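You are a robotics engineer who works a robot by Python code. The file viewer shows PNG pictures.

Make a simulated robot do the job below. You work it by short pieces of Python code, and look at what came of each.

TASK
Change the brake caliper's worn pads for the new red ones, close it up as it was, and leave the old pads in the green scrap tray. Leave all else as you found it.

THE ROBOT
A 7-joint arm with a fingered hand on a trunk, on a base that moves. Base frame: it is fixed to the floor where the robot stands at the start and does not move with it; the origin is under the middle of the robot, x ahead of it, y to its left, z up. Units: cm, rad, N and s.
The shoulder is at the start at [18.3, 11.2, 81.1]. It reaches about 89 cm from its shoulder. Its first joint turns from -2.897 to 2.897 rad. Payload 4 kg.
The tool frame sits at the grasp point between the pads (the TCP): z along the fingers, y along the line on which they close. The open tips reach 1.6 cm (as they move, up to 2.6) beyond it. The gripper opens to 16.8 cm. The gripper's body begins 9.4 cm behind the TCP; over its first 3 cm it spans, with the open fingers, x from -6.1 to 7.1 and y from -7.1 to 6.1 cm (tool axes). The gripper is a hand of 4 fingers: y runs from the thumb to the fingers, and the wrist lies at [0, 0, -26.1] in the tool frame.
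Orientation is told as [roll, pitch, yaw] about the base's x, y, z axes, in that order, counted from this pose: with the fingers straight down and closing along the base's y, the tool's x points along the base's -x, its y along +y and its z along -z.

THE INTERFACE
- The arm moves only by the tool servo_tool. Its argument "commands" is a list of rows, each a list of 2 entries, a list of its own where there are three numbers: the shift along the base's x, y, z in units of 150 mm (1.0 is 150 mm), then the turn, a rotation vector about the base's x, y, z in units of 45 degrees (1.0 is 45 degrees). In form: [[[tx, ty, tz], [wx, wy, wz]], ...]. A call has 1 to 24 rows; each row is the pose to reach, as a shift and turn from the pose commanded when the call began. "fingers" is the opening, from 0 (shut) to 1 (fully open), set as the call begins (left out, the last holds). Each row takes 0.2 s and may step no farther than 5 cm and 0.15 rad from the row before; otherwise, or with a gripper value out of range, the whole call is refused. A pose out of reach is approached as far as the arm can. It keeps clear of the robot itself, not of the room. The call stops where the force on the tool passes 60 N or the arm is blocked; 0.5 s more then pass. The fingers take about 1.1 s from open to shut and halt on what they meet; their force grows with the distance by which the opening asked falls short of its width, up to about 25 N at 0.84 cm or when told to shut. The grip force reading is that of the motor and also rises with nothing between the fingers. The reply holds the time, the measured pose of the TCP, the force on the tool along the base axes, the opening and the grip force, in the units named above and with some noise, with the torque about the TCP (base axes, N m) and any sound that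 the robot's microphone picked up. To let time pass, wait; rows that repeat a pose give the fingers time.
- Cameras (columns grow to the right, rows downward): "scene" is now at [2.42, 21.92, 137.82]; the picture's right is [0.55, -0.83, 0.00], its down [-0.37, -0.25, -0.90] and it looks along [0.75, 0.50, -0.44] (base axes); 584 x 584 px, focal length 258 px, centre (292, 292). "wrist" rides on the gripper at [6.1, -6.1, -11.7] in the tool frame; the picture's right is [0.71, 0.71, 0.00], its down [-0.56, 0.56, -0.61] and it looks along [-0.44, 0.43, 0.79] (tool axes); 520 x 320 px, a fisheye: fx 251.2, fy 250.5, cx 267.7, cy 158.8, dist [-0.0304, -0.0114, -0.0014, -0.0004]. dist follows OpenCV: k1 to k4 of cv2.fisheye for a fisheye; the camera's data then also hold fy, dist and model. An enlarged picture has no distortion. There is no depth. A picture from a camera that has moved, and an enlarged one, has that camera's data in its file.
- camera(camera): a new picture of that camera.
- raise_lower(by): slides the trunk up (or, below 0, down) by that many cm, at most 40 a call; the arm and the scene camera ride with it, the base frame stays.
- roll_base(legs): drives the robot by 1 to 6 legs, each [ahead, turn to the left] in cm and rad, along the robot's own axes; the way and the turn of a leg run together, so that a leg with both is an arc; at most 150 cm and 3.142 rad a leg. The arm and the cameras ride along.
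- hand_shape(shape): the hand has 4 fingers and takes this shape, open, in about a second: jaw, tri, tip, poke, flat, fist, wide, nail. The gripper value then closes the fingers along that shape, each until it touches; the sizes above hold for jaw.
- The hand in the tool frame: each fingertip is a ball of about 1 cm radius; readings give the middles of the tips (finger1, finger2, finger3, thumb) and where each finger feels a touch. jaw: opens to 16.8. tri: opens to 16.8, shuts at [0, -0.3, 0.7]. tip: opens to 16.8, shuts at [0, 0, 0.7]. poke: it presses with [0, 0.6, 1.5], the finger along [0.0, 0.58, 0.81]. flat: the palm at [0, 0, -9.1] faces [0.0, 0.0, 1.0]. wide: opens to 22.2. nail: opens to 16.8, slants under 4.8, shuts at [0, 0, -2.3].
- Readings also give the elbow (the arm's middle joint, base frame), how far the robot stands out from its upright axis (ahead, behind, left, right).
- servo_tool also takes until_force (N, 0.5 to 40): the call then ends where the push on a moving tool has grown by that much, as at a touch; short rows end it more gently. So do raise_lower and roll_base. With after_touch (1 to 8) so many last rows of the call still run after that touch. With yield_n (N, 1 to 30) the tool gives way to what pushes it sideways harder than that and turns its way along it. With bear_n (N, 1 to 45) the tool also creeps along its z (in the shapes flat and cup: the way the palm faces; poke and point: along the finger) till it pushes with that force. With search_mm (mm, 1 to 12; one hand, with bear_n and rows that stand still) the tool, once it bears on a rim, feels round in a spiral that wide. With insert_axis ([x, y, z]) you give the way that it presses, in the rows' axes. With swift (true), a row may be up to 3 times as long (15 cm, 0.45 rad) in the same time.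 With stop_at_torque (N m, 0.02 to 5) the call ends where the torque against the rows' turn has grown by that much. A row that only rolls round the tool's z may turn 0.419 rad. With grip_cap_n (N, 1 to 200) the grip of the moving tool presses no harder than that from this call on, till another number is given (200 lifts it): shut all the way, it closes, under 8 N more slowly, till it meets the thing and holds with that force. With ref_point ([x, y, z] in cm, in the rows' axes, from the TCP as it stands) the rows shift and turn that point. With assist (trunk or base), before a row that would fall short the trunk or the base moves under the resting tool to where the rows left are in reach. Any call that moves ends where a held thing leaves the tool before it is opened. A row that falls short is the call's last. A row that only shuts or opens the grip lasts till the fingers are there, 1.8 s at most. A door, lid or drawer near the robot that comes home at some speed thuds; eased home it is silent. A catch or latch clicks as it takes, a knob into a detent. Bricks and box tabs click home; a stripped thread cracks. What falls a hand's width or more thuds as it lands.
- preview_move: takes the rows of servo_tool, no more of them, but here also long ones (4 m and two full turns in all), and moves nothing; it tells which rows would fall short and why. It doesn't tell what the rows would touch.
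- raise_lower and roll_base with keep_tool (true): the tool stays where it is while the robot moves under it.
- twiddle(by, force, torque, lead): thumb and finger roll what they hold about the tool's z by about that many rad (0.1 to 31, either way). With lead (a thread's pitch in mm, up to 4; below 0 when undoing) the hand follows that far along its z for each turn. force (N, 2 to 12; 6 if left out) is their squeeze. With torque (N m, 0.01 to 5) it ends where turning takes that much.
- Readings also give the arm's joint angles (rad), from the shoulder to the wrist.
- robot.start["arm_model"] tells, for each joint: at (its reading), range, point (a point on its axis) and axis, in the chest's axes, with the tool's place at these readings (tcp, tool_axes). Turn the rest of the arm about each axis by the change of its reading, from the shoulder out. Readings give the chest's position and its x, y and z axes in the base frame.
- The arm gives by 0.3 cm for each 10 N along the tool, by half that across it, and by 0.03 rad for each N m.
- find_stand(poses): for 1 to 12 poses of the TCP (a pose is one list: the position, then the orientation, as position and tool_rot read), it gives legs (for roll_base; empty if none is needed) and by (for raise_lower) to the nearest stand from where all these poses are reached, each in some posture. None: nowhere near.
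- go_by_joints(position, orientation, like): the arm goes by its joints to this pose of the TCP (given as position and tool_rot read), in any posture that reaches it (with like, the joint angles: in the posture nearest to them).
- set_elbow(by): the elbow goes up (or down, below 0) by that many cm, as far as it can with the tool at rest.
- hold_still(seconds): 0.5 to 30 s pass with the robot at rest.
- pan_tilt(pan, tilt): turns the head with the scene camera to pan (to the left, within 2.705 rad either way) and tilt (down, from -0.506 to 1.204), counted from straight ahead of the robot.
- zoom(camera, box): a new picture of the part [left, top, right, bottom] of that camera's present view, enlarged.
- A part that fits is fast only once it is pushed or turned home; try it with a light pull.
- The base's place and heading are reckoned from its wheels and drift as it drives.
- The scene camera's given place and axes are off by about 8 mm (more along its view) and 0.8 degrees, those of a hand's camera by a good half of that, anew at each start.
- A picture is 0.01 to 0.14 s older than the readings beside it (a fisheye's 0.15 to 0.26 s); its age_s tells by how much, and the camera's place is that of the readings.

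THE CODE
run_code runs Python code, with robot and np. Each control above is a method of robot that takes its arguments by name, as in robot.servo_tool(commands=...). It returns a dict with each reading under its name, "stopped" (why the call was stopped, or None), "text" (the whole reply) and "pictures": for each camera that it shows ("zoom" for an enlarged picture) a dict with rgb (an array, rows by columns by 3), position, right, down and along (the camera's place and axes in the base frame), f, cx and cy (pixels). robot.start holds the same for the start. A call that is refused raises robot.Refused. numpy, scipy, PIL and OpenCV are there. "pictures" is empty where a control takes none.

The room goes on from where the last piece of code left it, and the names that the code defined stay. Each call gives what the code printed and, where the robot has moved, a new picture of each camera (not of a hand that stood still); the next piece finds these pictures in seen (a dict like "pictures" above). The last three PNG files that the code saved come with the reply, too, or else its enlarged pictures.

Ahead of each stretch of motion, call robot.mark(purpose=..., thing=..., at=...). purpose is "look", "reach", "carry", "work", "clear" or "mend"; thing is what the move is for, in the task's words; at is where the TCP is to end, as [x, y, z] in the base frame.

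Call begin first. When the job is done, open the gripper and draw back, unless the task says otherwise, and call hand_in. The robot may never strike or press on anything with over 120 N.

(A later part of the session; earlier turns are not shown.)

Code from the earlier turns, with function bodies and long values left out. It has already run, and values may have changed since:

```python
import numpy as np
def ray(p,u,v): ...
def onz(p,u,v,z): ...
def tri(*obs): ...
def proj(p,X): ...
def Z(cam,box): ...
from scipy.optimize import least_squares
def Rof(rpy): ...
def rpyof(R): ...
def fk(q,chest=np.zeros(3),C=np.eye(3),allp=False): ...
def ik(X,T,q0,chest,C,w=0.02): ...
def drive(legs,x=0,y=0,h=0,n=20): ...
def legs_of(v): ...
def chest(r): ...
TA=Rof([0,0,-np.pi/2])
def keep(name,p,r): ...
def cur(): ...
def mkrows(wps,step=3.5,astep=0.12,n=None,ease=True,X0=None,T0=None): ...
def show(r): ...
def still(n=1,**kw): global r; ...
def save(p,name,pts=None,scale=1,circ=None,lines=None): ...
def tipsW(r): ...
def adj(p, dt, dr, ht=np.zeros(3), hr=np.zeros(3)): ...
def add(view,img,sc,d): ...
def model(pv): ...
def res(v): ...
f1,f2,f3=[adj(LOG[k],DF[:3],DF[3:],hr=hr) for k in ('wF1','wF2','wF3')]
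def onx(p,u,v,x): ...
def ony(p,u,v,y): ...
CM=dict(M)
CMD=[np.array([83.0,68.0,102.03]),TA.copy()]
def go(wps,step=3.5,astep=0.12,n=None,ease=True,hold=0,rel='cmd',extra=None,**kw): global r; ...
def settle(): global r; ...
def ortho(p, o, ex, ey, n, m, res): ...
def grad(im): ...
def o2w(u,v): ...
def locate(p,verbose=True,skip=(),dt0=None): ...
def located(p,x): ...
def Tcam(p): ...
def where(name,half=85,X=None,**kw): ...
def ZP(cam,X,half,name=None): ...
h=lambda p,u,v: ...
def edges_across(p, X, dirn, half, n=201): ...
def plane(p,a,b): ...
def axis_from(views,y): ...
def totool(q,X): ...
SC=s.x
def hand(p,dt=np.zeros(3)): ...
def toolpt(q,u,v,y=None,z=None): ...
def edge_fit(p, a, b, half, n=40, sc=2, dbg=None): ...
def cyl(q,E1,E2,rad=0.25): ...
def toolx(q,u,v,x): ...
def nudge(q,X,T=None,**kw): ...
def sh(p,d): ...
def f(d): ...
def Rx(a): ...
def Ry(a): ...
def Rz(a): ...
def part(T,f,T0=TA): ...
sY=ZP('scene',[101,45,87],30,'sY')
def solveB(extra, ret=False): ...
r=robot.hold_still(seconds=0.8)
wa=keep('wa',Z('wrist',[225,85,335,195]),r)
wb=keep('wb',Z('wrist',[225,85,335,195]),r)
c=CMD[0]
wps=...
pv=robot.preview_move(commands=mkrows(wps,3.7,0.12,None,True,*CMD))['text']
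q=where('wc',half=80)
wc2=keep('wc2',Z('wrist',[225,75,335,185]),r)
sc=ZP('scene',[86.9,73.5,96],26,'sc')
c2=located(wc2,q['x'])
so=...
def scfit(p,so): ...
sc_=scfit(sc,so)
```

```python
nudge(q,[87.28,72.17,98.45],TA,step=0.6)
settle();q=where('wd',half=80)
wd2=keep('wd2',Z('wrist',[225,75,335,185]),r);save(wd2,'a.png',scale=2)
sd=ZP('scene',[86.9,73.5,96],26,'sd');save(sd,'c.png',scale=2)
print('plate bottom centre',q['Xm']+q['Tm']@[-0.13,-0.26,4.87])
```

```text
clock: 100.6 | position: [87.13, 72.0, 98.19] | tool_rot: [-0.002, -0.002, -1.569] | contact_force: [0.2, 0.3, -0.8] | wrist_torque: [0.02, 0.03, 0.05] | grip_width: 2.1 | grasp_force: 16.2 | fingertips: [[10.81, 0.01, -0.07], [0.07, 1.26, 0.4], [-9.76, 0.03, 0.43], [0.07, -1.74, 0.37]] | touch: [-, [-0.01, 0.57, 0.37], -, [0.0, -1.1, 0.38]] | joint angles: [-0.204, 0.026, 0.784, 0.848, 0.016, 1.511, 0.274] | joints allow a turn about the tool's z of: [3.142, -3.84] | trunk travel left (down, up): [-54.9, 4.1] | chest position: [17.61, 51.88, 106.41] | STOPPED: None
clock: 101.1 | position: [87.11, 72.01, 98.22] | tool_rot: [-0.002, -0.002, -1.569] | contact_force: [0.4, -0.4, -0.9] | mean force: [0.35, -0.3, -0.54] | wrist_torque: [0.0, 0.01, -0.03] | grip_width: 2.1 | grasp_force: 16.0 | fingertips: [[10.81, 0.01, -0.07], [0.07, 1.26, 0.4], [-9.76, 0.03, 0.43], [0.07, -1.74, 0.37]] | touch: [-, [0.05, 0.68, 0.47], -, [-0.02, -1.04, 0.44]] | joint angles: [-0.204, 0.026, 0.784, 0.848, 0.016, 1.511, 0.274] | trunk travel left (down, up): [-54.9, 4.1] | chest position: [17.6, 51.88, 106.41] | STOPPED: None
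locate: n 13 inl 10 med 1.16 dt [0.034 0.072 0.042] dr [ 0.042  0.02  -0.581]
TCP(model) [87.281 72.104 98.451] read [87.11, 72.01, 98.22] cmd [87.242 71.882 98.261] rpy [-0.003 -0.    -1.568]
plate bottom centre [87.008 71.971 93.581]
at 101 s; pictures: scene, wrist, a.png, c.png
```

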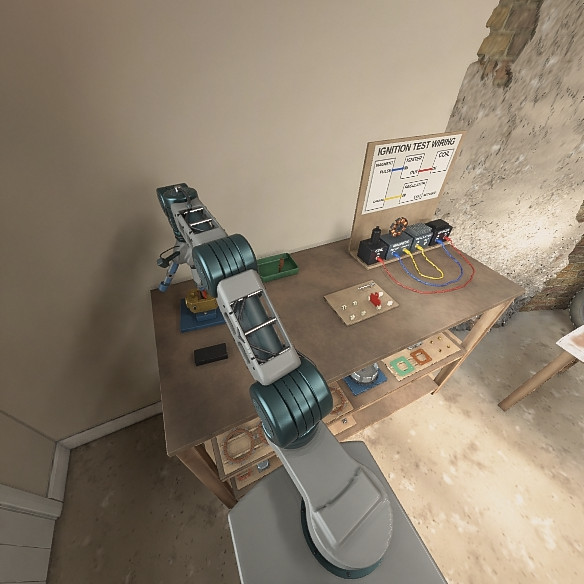

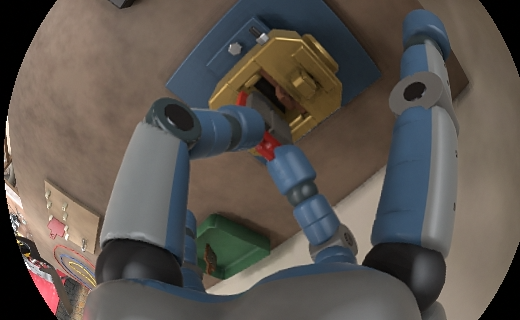

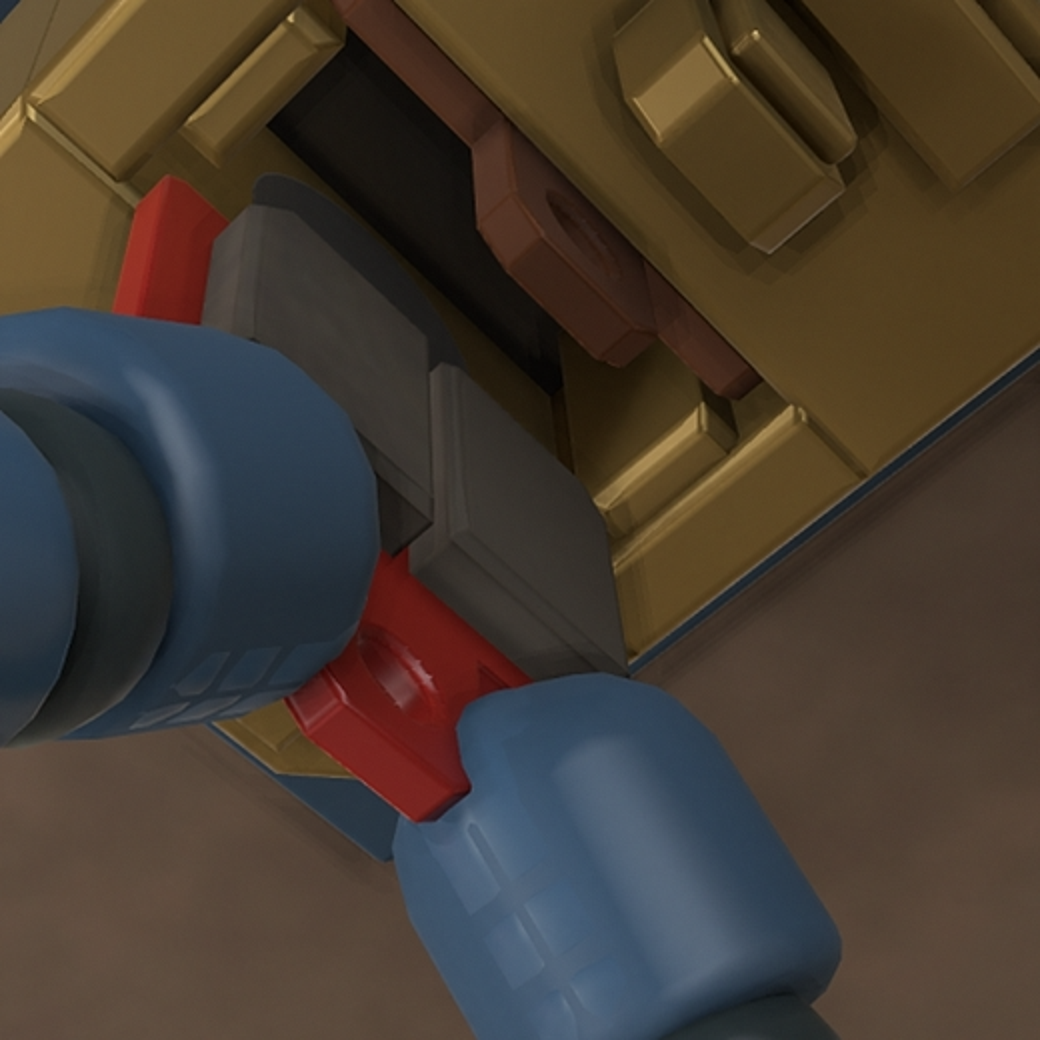

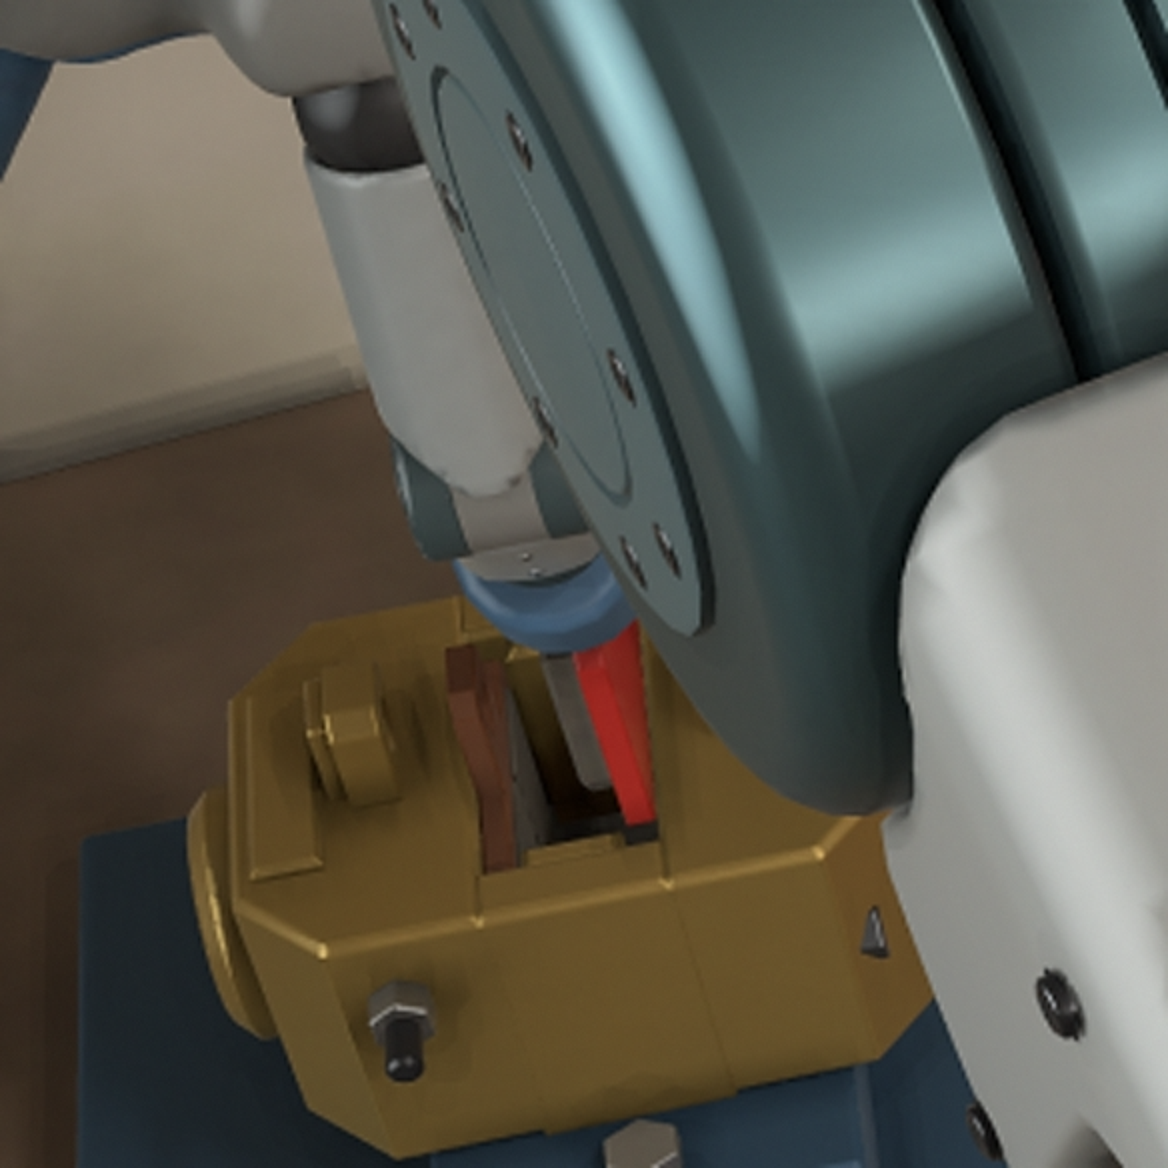

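```python
robot.mark(purpose='work',thing="new red pad (right)",at=[87.2,72.0,94.7])
c=CMD[0]
go([(c+[0,0.1,-0.15],None),(c+[0,0.1,-3.8],None)],step=0.3,ease=False,until_force=3.0)
settle();q=where('we',half=80)
we2=keep('we2',Z('wrist',[225,75,335,185]),r);save(we2,'a.png',scale=2)
```

```text
clock: 102.3 | position: [87.21, 72.07, 97.84] | tool_rot: [-0.002, -0.002, -1.569] | contact_force: [-0.6, -0.3, -0.3] | wrist_torque: [0.0, 0.04, 0.0] | grip_width: 2.1 | grasp_force: 16.1 | fingertips: [[10.81, 0.01, -0.07], [-0.08, 1.07, 0.4], [-9.76, 0.03, 0.43], [-0.05, -1.88, 0.52]] | touch: [-, [0.02, 0.5, 0.35], -, [0.05, -1.09, 0.48]] | joint angles: [-0.206, 0.026, 0.787, 0.855, 0.009, 1.499, 0.279] | joints allow a turn about the tool's z of: [3.142, -3.84] | trunk travel left (down, up): [-54.8, 4.2] | chest position: [17.61, 51.89, 106.41] | stopped in row 4: the force on the tool changed by as much as was asked; the commanded pose now lies on the row's line, as far along as the tool got | STOPPED: stopped in row 4: the force on the tool changed by as much as was asked; the commanded pose now lies on the row's line, as far along as the tool got
clock: 102.9 | position: [87.2, 72.06, 97.84] | tool_rot: [-0.002, -0.002, -1.569] | contact_force: [0.4, 0.4, -0.4] | mean force: [-0.25, -0.08, -0.55] | wrist_torque: [0.01, 0.0, 0.01] | grip_width: 2.11 | grasp_force: 16.1 | fingertips: [[10.81, 0.01, -0.07], [-0.08, 1.07, 0.4], [-9.76, 0.03, 0.43], [-0.05, -1.88, 0.52]] | touch: [-, [0.0, 0.5, 0.39], -, [0.0, -1.03, 0.37]] | joint angles: [-0.206, 0.026, 0.787, 0.855, 0.009, 1.499, 0.281] | trunk travel left (down, up): [-54.8, 4.2] | chest position: [17.6, 51.88, 106.41] | STOPPED: None
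locate: n 12 inl 10 med 1.25 dt [ 0.166  0.07  -0.074] dr [ 0.067  0.075 -0.427]
TCP(model) [87.318 72.249 98.004] read [87.2, 72.06, 97.84] cmd [87.21 72.07 97.84] rpy [-0.002 -0.003 -1.569]
at 103 s; pictures: scene, wrist, a.png
```

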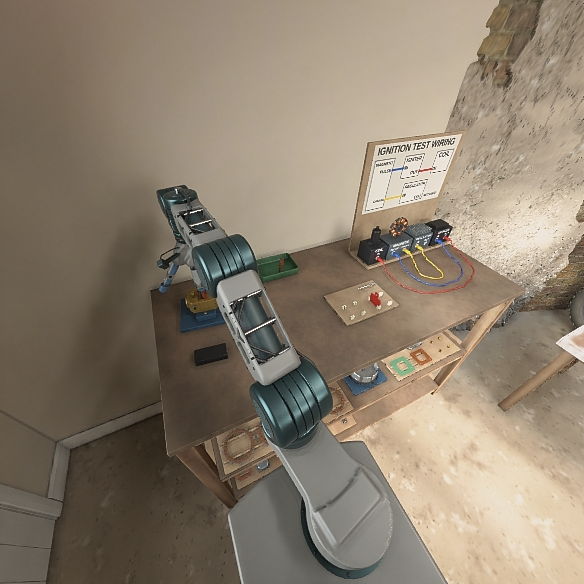

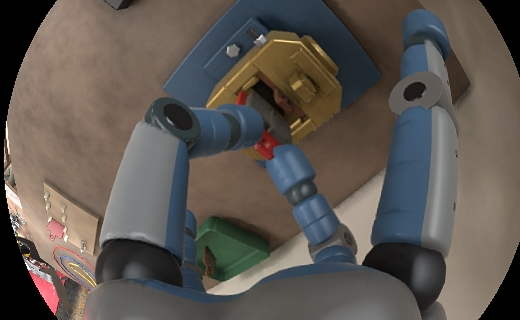

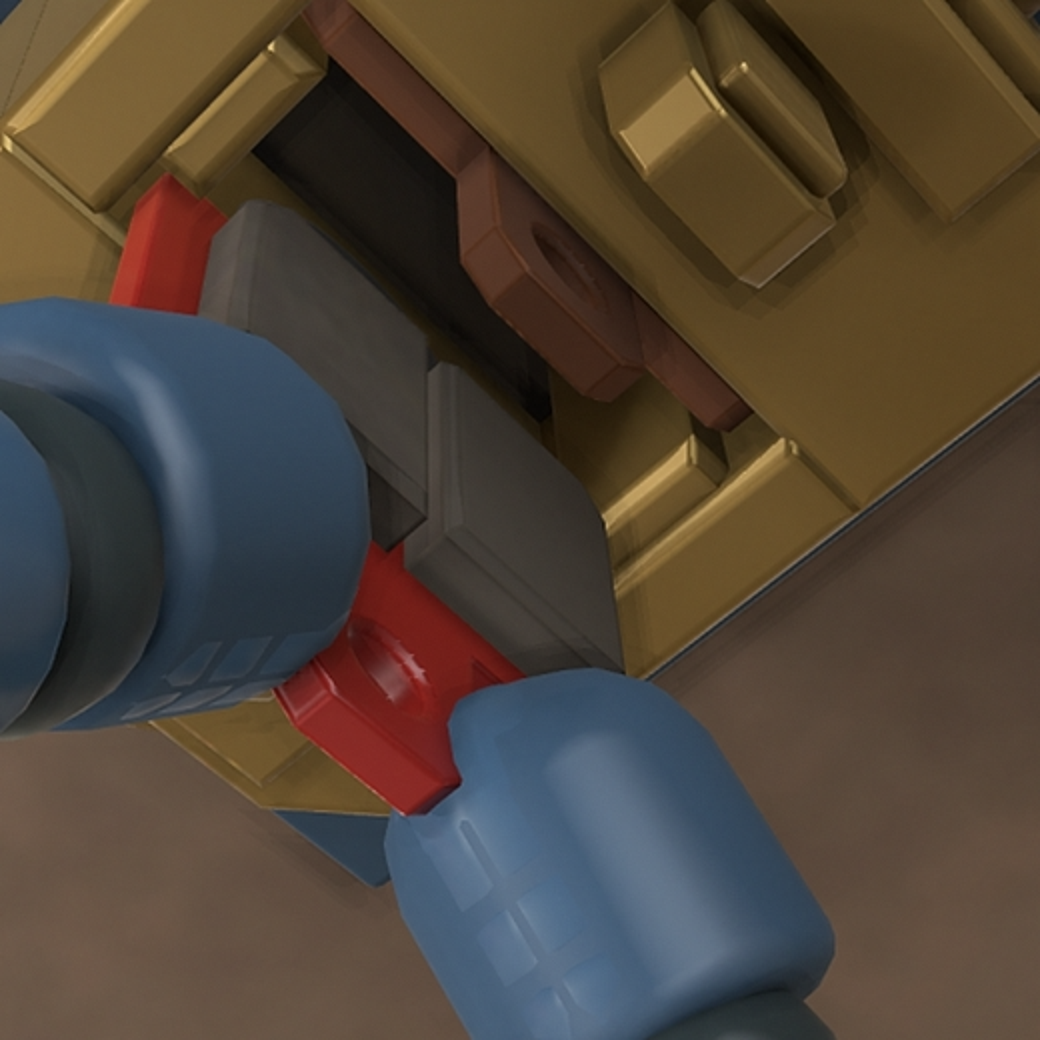

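```python
e2=located(we2,q['x']);e2['Xm']=q['Xm'];e2['Tm']=q['Tm']
print('old pad in slot: near end',[onz(f2,u/2,v/2,92.9) for u,v in ((62,357),(108,314),(313,127),(366,81))],'far end',[onz(f2,u/2,v/2,92.9) for u,v in ((507,864),(552,832),(758,679),(803,645))])
print('near corner now',[onz(e2,166/2,174/2,z) for z in (93.0,93.13,93.25)])
print('lining bottom edge',[onz(e2,u/2,v/2,93.4) for u,v in ((291,208),(426,338),(458,366),(590,492))])
print('ear',np.mean([onz(e2,u/2,v/2,98.1) for u,v in ((328,689),(296,724),(438,780),(403,812))],0))
wz=keep('wz',Z('wrist',[230,80,272,122]),r);save(wz,'a.png',scale=2)
se=ZP('scene',[86.9,73.5,95],13,'se');save(se,'c.png',scale=2)
wz2=keep('wz2',Z('wrist',[272,105,314,147]),r);save(wz2,'b.png',scale=2)
```

```text
old pad in slot: near end [array([84.564, 71.861, 92.9  ]), array([84.556, 72.228, 92.9  ]), array([84.544, 73.781, 92.9  ]), array([84.552, 74.158, 92.9  ])] far end [array([89.444, 71.871, 92.9  ]), array([89.457, 72.225, 92.9  ]), array([89.478, 73.812, 92.9  ]), array([89.478, 74.148, 92.9  ])]
near corner now [array([84.589, 72.239, 93.   ]), array([84.562, 72.287, 93.13 ]), array([84.536, 72.331, 93.25 ])]
lining bottom edge [array([85.354, 72.86 , 93.4  ]), array([86.848, 72.835, 93.4  ]), array([87.202, 72.846, 93.4  ]), array([88.8  , 72.827, 93.4  ])]
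ear [86.982 72.134 98.1  ]
at 103 s; pictures: a.png, c.png, b.png
```

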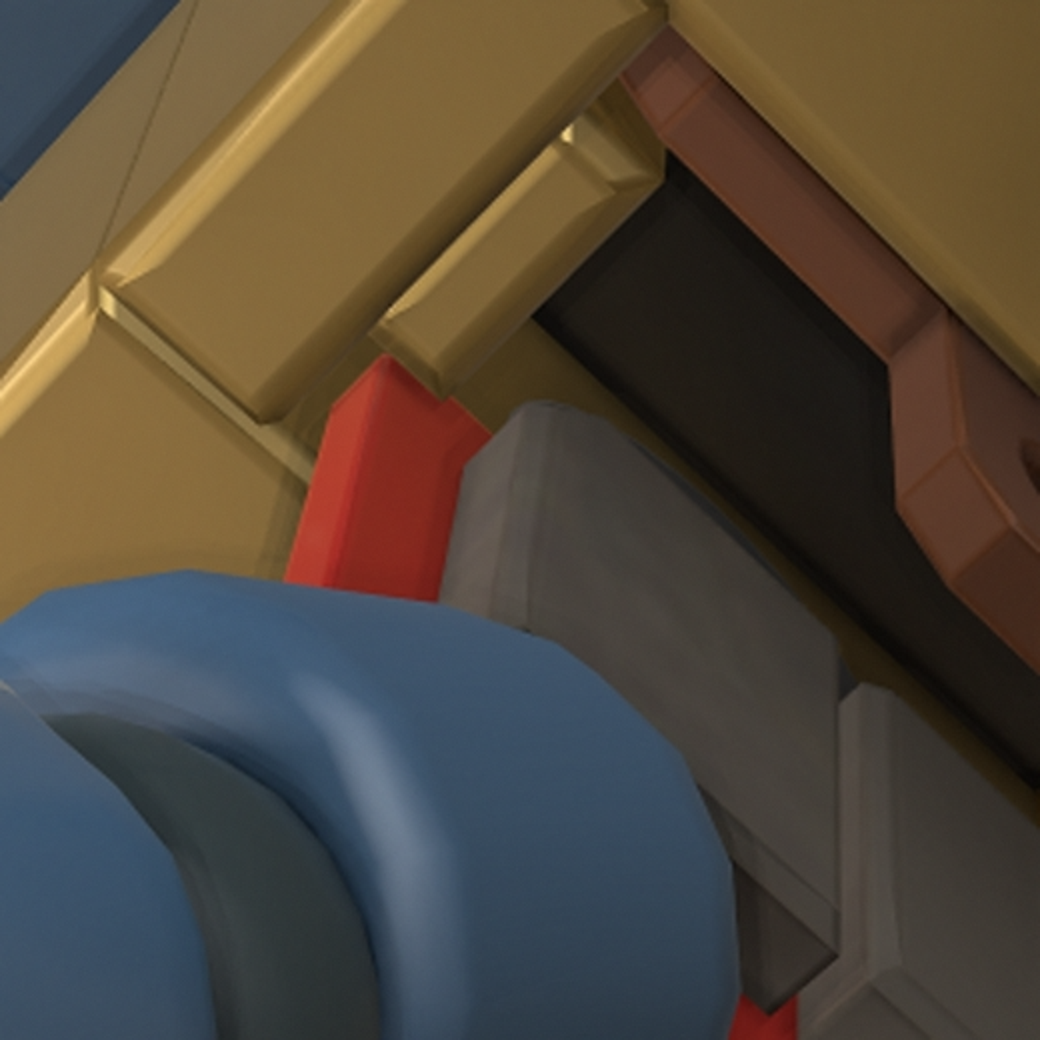

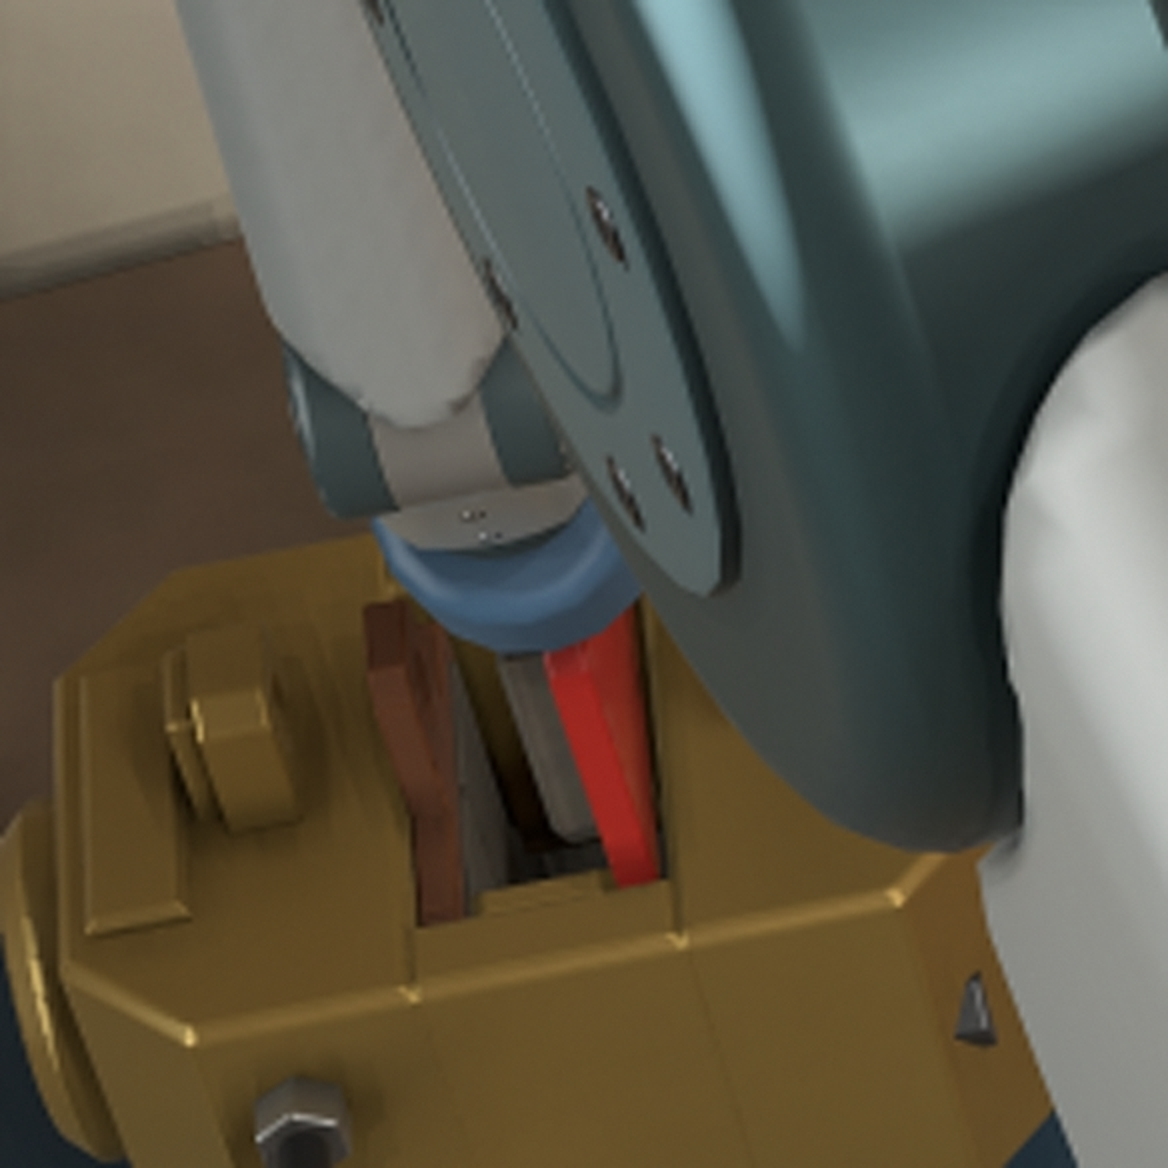

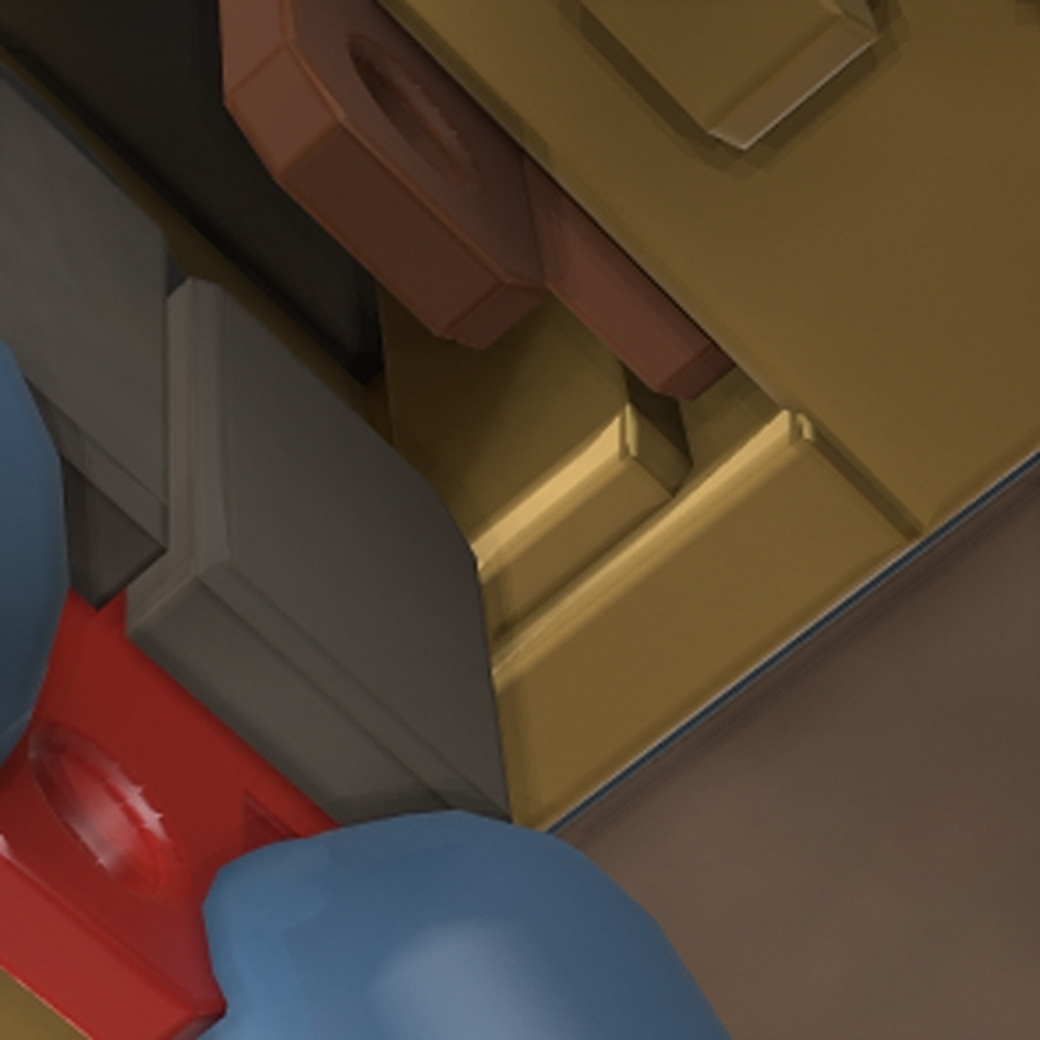

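```python
c=CMD[0]
go([(c+[-0.04,-0.1,0.0],None),(c+[-0.04,-0.1,-3.3],None)],step=0.25,ease=False,until_force=3.5)
settle();q=where('wf',half=80)
wf2=keep('wf2',Z('wrist',[225,75,335,185]),r);save(wf2,'a.png',scale=2)
```

```text
clock: 106.5 | position: [87.05, 71.99, 94.76] | tool_rot: [-0.002, -0.002, -1.569] | contact_force: [0.6, 0.2, 0.0] | wrist_torque: [-0.01, 0.0, -0.04] | grip_width: 2.11 | grasp_force: 15.8 | fingertips: [[10.81, 0.01, -0.07], [-0.08, 1.07, 0.4], [-9.76, 0.03, 0.43], [0.05, -1.87, 0.42]] | touch: [-, [0.0, 0.52, 0.42], -, [-0.03, -1.22, 0.68]] | joint angles: [-0.208, 0.031, 0.78, 0.974, 0.003, 1.389, 0.281] | joints allow a turn about the tool's z of: [3.491, -3.316] | trunk travel left (down, up): [-54.8, 4.2] | chest position: [17.59, 51.88, 106.41] | stopped in row 14: the force on the tool changed by as much as was asked; the commanded pose now lies on the row's line, as far along as the tool got | STOPPED: stopped in row 14: the force on the tool changed by as much as was asked; the commanded pose now lies on the row's line, as far along as the tool got
clock: 107.0 | position: [87.05, 71.99, 94.76] | tool_rot: [-0.002, -0.002, -1.569] | contact_force: [-0.4, -0.2, 1.2] | mean force: [0.32, 0.02, 0.94] | wrist_torque: [0.02, 0.05, 0.02] | grip_width: 2.11 | grasp_force: 16.2 | fingertips: [[10.81, 0.01, -0.07], [-0.08, 1.07, 0.4], [-9.76, 0.03, 0.43], [0.05, -1.87, 0.42]] | touch: [-, [-0.07, 0.52, 0.41], -, [-0.1, -1.1, 0.49]] | joint angles: [-0.206, 0.03, 0.78, 0.976, 0.005, 1.389, 0.281] | trunk travel left (down, up): [-54.8, 4.2] | chest position: [17.59, 51.88, 106.41] | STOPPED: None
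locate: n 8 inl 7 med 0.63 dt [ 0.11   0.057 -0.065] dr [ 0.015 -0.027 -0.508]
TCP(model) [87.237 72.05  94.933] read [87.05, 71.99, 94.76] cmd [87.05 71.99 94.76] rpy [-0.002 -0.001 -1.569]
at 107 s; pictures: scene, wrist, a.png
```

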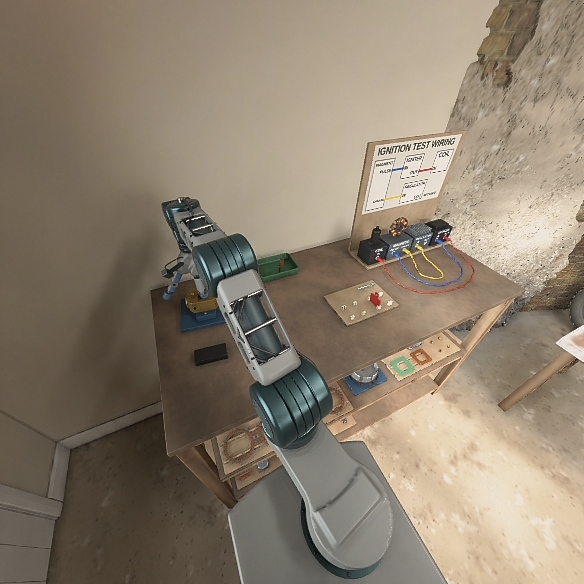

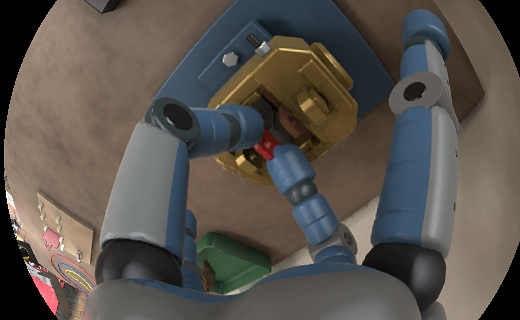

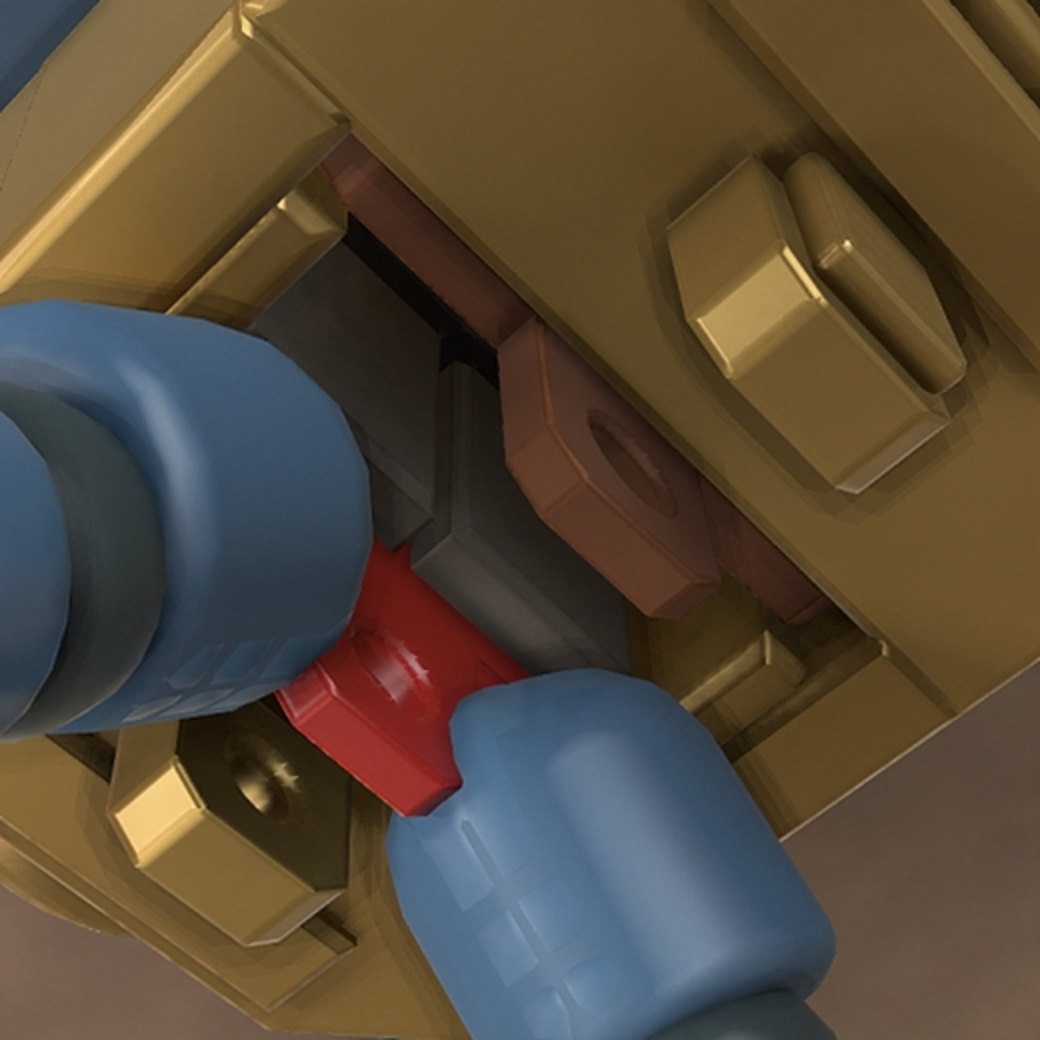

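```python
robot.mark(purpose='clear',thing="new red pad (right)",at=[87.0,72.0,95.2])
c=CMD[0].copy()
r=robot.servo_tool(commands=[[[0,0,0],[0,0,0]]]*2+[[[0,0,0.15/15],[0,0,0]],[[0,0,0.35/15],[0,0,0]],[[0,0,0.45/15],[0,0,0]]],fingers=0.165);show(r);CMD[0]=c+[0,0,0.45]
robot.mark(purpose='reach',thing="worn pad (left)",at=[86.8,73.95,94.95])
d=np.array([86.99,74.03,95.2])-q['Xm']
go([(c+d*[0.5,0.5,0]+[0,0,0.5],None),(c+d,None)],step=0.8)
settle();q=where('wg',half=80)
wg2=keep('wg2',Z('wrist',[205,85,335,215]),r);save(wg2,'a.png',scale=2)
```

```text
clock: 108.9 | position: [87.22, 71.82, 95.01] | tool_rot: [-0.002, -0.002, -1.569] | contact_force: [-0.3, 0.5, -0.8] | wrist_torque: [0.03, 0.0, 0.01] | grip_width: 2.9 | grasp_force: 0.1 | fingertips: [[12.24, 0.05, -1.12], [0.05, 2.19, 0.64], [-12.11, -0.01, -0.99], [-0.04, -2.26, 0.59]] | joint angles: [-0.206, 0.03, 0.782, 0.958, 0.005, 1.403, 0.279] | joints allow a turn about the tool's z of: [3.491, -4.189] | trunk travel left (down, up): [-54.8, 4.2] | chest position: [17.6, 51.88, 106.41] | STOPPED: None
clock: 110.2 | position: [86.92, 74.02, 95.07] | tool_rot: [-0.002, -0.002, -1.569] | contact_force: [-0.2, 0.0, 0.0] | wrist_torque: [0.02, 0.05, -0.01] | grip_width: 2.9 | grasp_force: 0.0 | fingertips: [[12.4, 0.05, -1.21], [0.01, 2.32, 0.65], [-12.33, 0.02, -1.26], [-0.04, -2.26, 0.59]] | joint angles: [-0.229, 0.019, 0.805, 0.923, 0.007, 1.415, 0.312] | joints allow a turn about the tool's z of: [3.491, -4.014] | trunk travel left (down, up): [-54.8, 4.2] | chest position: [17.6, 51.88, 106.41] | STOPPED: None
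clock: 110.7 | position: [86.93, 74.0, 95.06] | tool_rot: [-0.002, -0.002, -1.569] | contact_force: [0.0, 0.6, 0.3] | mean force: [-0.07, -0.19, -0.08] | wrist_torque: [-0.01, 0.02, 0.05] | grip_width: 2.9 | grasp_force: 0.1 | fingertips: [[12.4, 0.05, -1.21], [0.01, 2.32, 0.65], [-12.33, 0.02, -1.26], [-0.04, -2.26, 0.59]] | joint angles: [-0.227, 0.019, 0.805, 0.923, 0.005, 1.415, 0.314] | trunk travel left (down, up): [-54.8, 4.2] | chest position: [17.6, 51.88, 106.41] | STOPPED: None
locate: n 9 inl 6 med 1.34 dt [ 0.195 -0.027 -0.097] dr [ 0.109 -0.205 -0.458]
TCP(model) [87.08  74.058 95.099] read [86.93, 74.0, 95.06] cmd [86.803 73.97  95.027] rpy [-0.004 -0.001 -1.568]
at 111 s; pictures: scene, wrist, a.png
```

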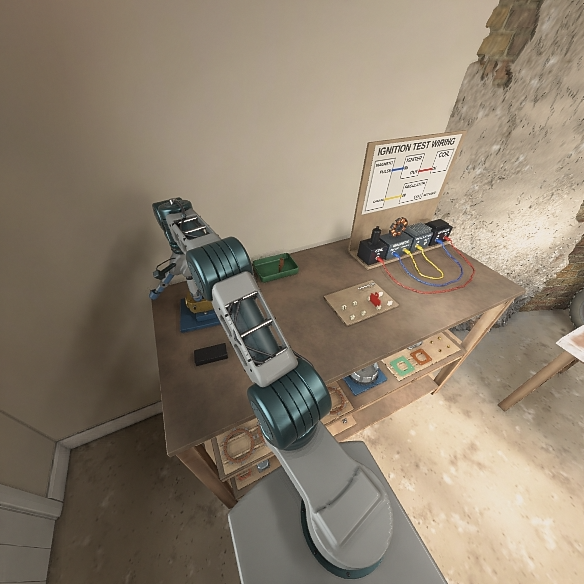

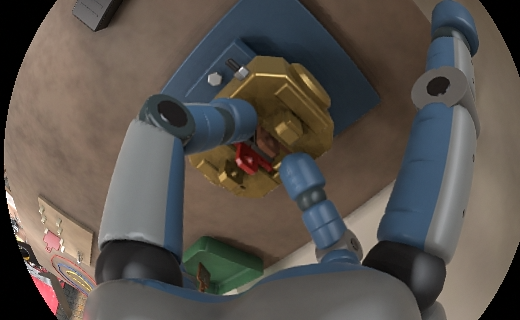

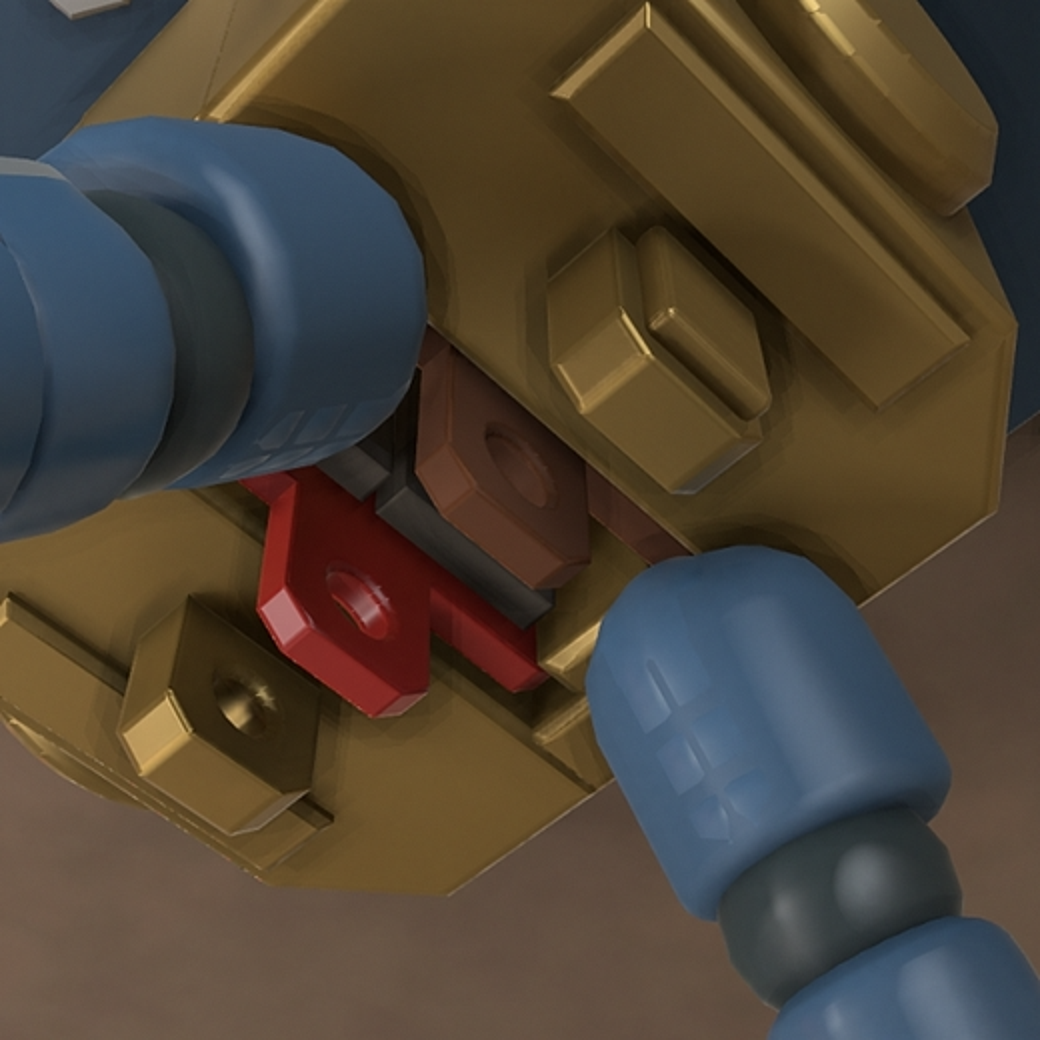

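```python
g2_=located(wg2,q['x']);g2_['Xm']=q['Xm'];g2_['Tm']=q['Tm']
a=np.mean([onz(g2_,u/2,v/2,94.9) for u,v in ((476,487),(446,519),(565,560),(533,590))],0);print('old L ear',a,totool(q,a))
b=np.mean([onz(g2_,u/2,v/2,94.9) for u,v in ((309,622),(280,651),(403,693),(373,716))],0);print('new R ear',b,'hole',ony(g2_,360/2,600/2,b[1]+0.2))
assert abs(totool(q,a)[0])<0.15
still(1,fingers=0.0,grip_cap_n=14)
r=robot.hold_still(seconds=0.6);show(r)
wh2=keep('wh2',Z('wrist',[205,85,335,215]),r);save(wh2,'a.png',scale=2)
```

```text
old L ear [86.975 74.056 94.9  ] [-0.001 -0.104  0.199]
new R ear [86.98  72.188 94.9  ] hole [86.935 72.388 94.184]
clock: 112.2 | position: [86.94, 74.01, 95.03] | tool_rot: [-0.002, -0.002, -1.569] | contact_force: [-0.3, -0.6, 0.0] | mean force: [-0.15, 0.13, 0.24] | wrist_torque: [0.0, 0.05, 0.0] | grip_width: 1.56 | grasp_force: 14.3 | fingertips: [[11.33, 0.03, -0.53], [0.03, 1.48, 0.55], [-11.32, -0.03, -0.49], [0.03, -1.53, 0.46]] | touch: [-, [0.0, 0.83, 0.56], -, [0.0, -0.8, 0.42]] | joint angles: [-0.227, 0.019, 0.806, 0.923, 0.005, 1.414, 0.314] | joints allow a turn about the tool's z of: [3.491, -4.014] | trunk travel left (down, up): [-54.8, 4.2] | chest position: [17.6, 51.88, 106.41] | STOPPED: None
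clock: 112.8 | position: [86.94, 74.01, 95.04] | tool_rot: [-0.002, -0.002, -1.569] | contact_force: [0.2, 0.1, 0.6] | mean force: [0.06, -0.31, -0.11] | wrist_torque: [-0.01, -0.02, 0.02] | grip_width: 1.56 | grasp_force: 14.0 | fingertips: [[10.34, 0.07, 0.23], [0.03, 1.48, 0.55], [-10.12, 0.07, 0.26], [0.03, -1.53, 0.46]] | touch: [-, [-0.05, 0.76, 0.59], -, [0.0, -0.82, 0.5]] | joint angles: [-0.227, 0.019, 0.805, 0.923, 0.005, 1.414, 0.314] | trunk travel left (down, up): [-54.8, 4.2] | chest position: [17.6, 51.88, 106.41] | STOPPED: None
at 113 s; pictures: scene, wrist, a.png
```

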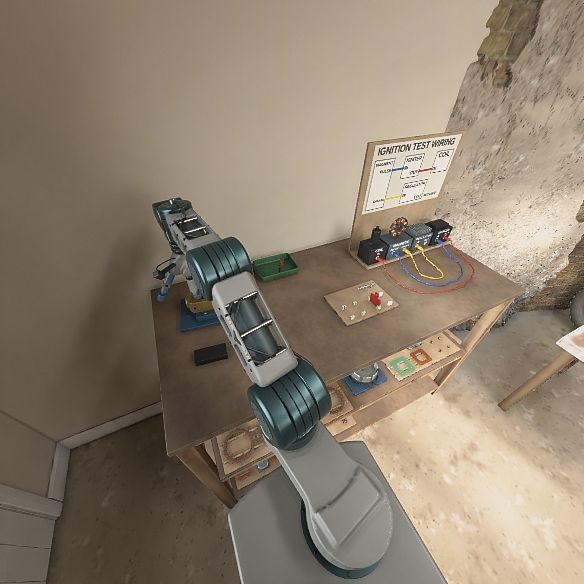

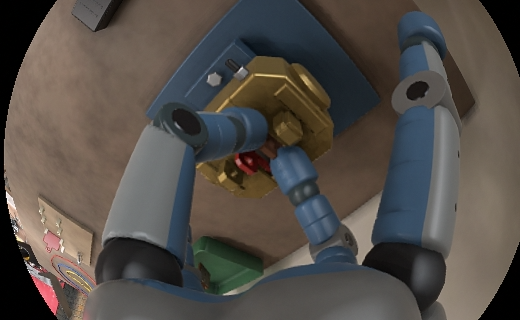

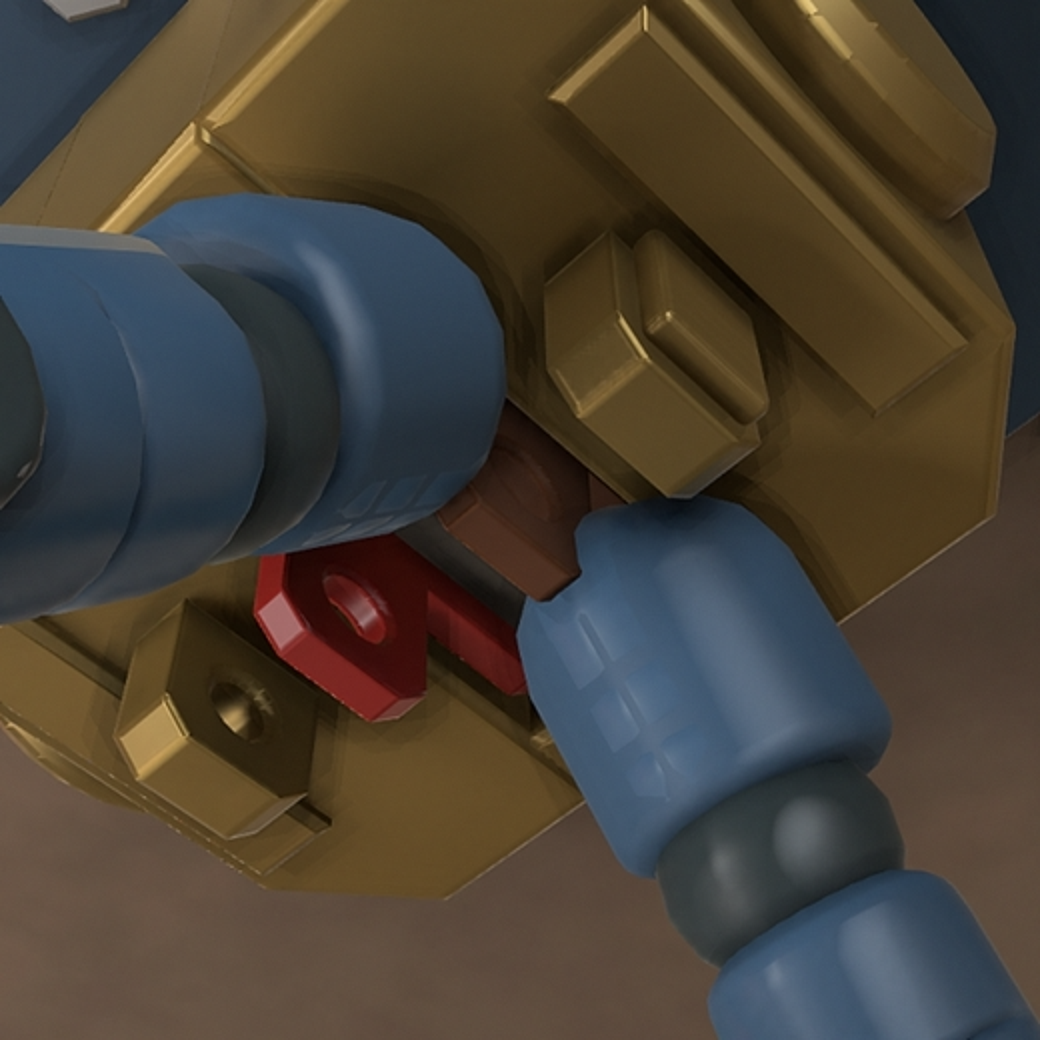

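```python
robot.mark(purpose='carry',thing="worn pad (left)",at=[100.5,45.5,91.0])
go([(CMD[0]+[0,0,4.5],None)],step=0.7,ease=False,until_force=8)
sy=adj(sY,SC[:3],SC[3:])
print('first pad',onz(sy,311,330,85.45),onz(sy,353,262,85.45),'rim',[onz(sy,u,v,88.0) for u,v in ((143,382),(497,285),(392,145),(56,224))])
wi=keep('wi',Z('wrist',[205,35,365,195]),r);save(wi,'a.png',scale=2)
```

```text
clock: 115.0 | position: [86.86, 73.77, 99.39] | tool_rot: [-0.002, 0.0, -1.569] | contact_force: [-0.3, -0.3, -0.2] | wrist_torque: [-0.01, -0.02, 0.0] | grip_width: 1.55 | grasp_force: 13.6 | fingertips: [[9.73, 0.04, 0.6], [0.03, 1.48, 0.55], [-9.68, -0.03, 0.6], [0.03, -1.53, 0.46]] | touch: [-, [0.01, 0.8, 0.66], -, [-0.02, -0.82, 0.48]] | joint angles: [-0.222, 0.01, 0.813, 0.756, 0.019, 1.574, 0.302] | joints allow a turn about the tool's z of: [2.793, -3.491] | trunk travel left (down, up): [-54.8, 4.2] | chest position: [17.59, 51.88, 106.41] | STOPPED: None
first pad [100.805  43.193  85.45 ] [104.872  40.194  85.45 ] rim [array([96.399, 51.23 , 88.   ]), array([98.426, 35.766, 88.   ]), array([109.403,  37.078,  88.   ]), array([107.745,  52.534,  88.   ])]
at 115 s; pictures: scene, wrist, a.png
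```

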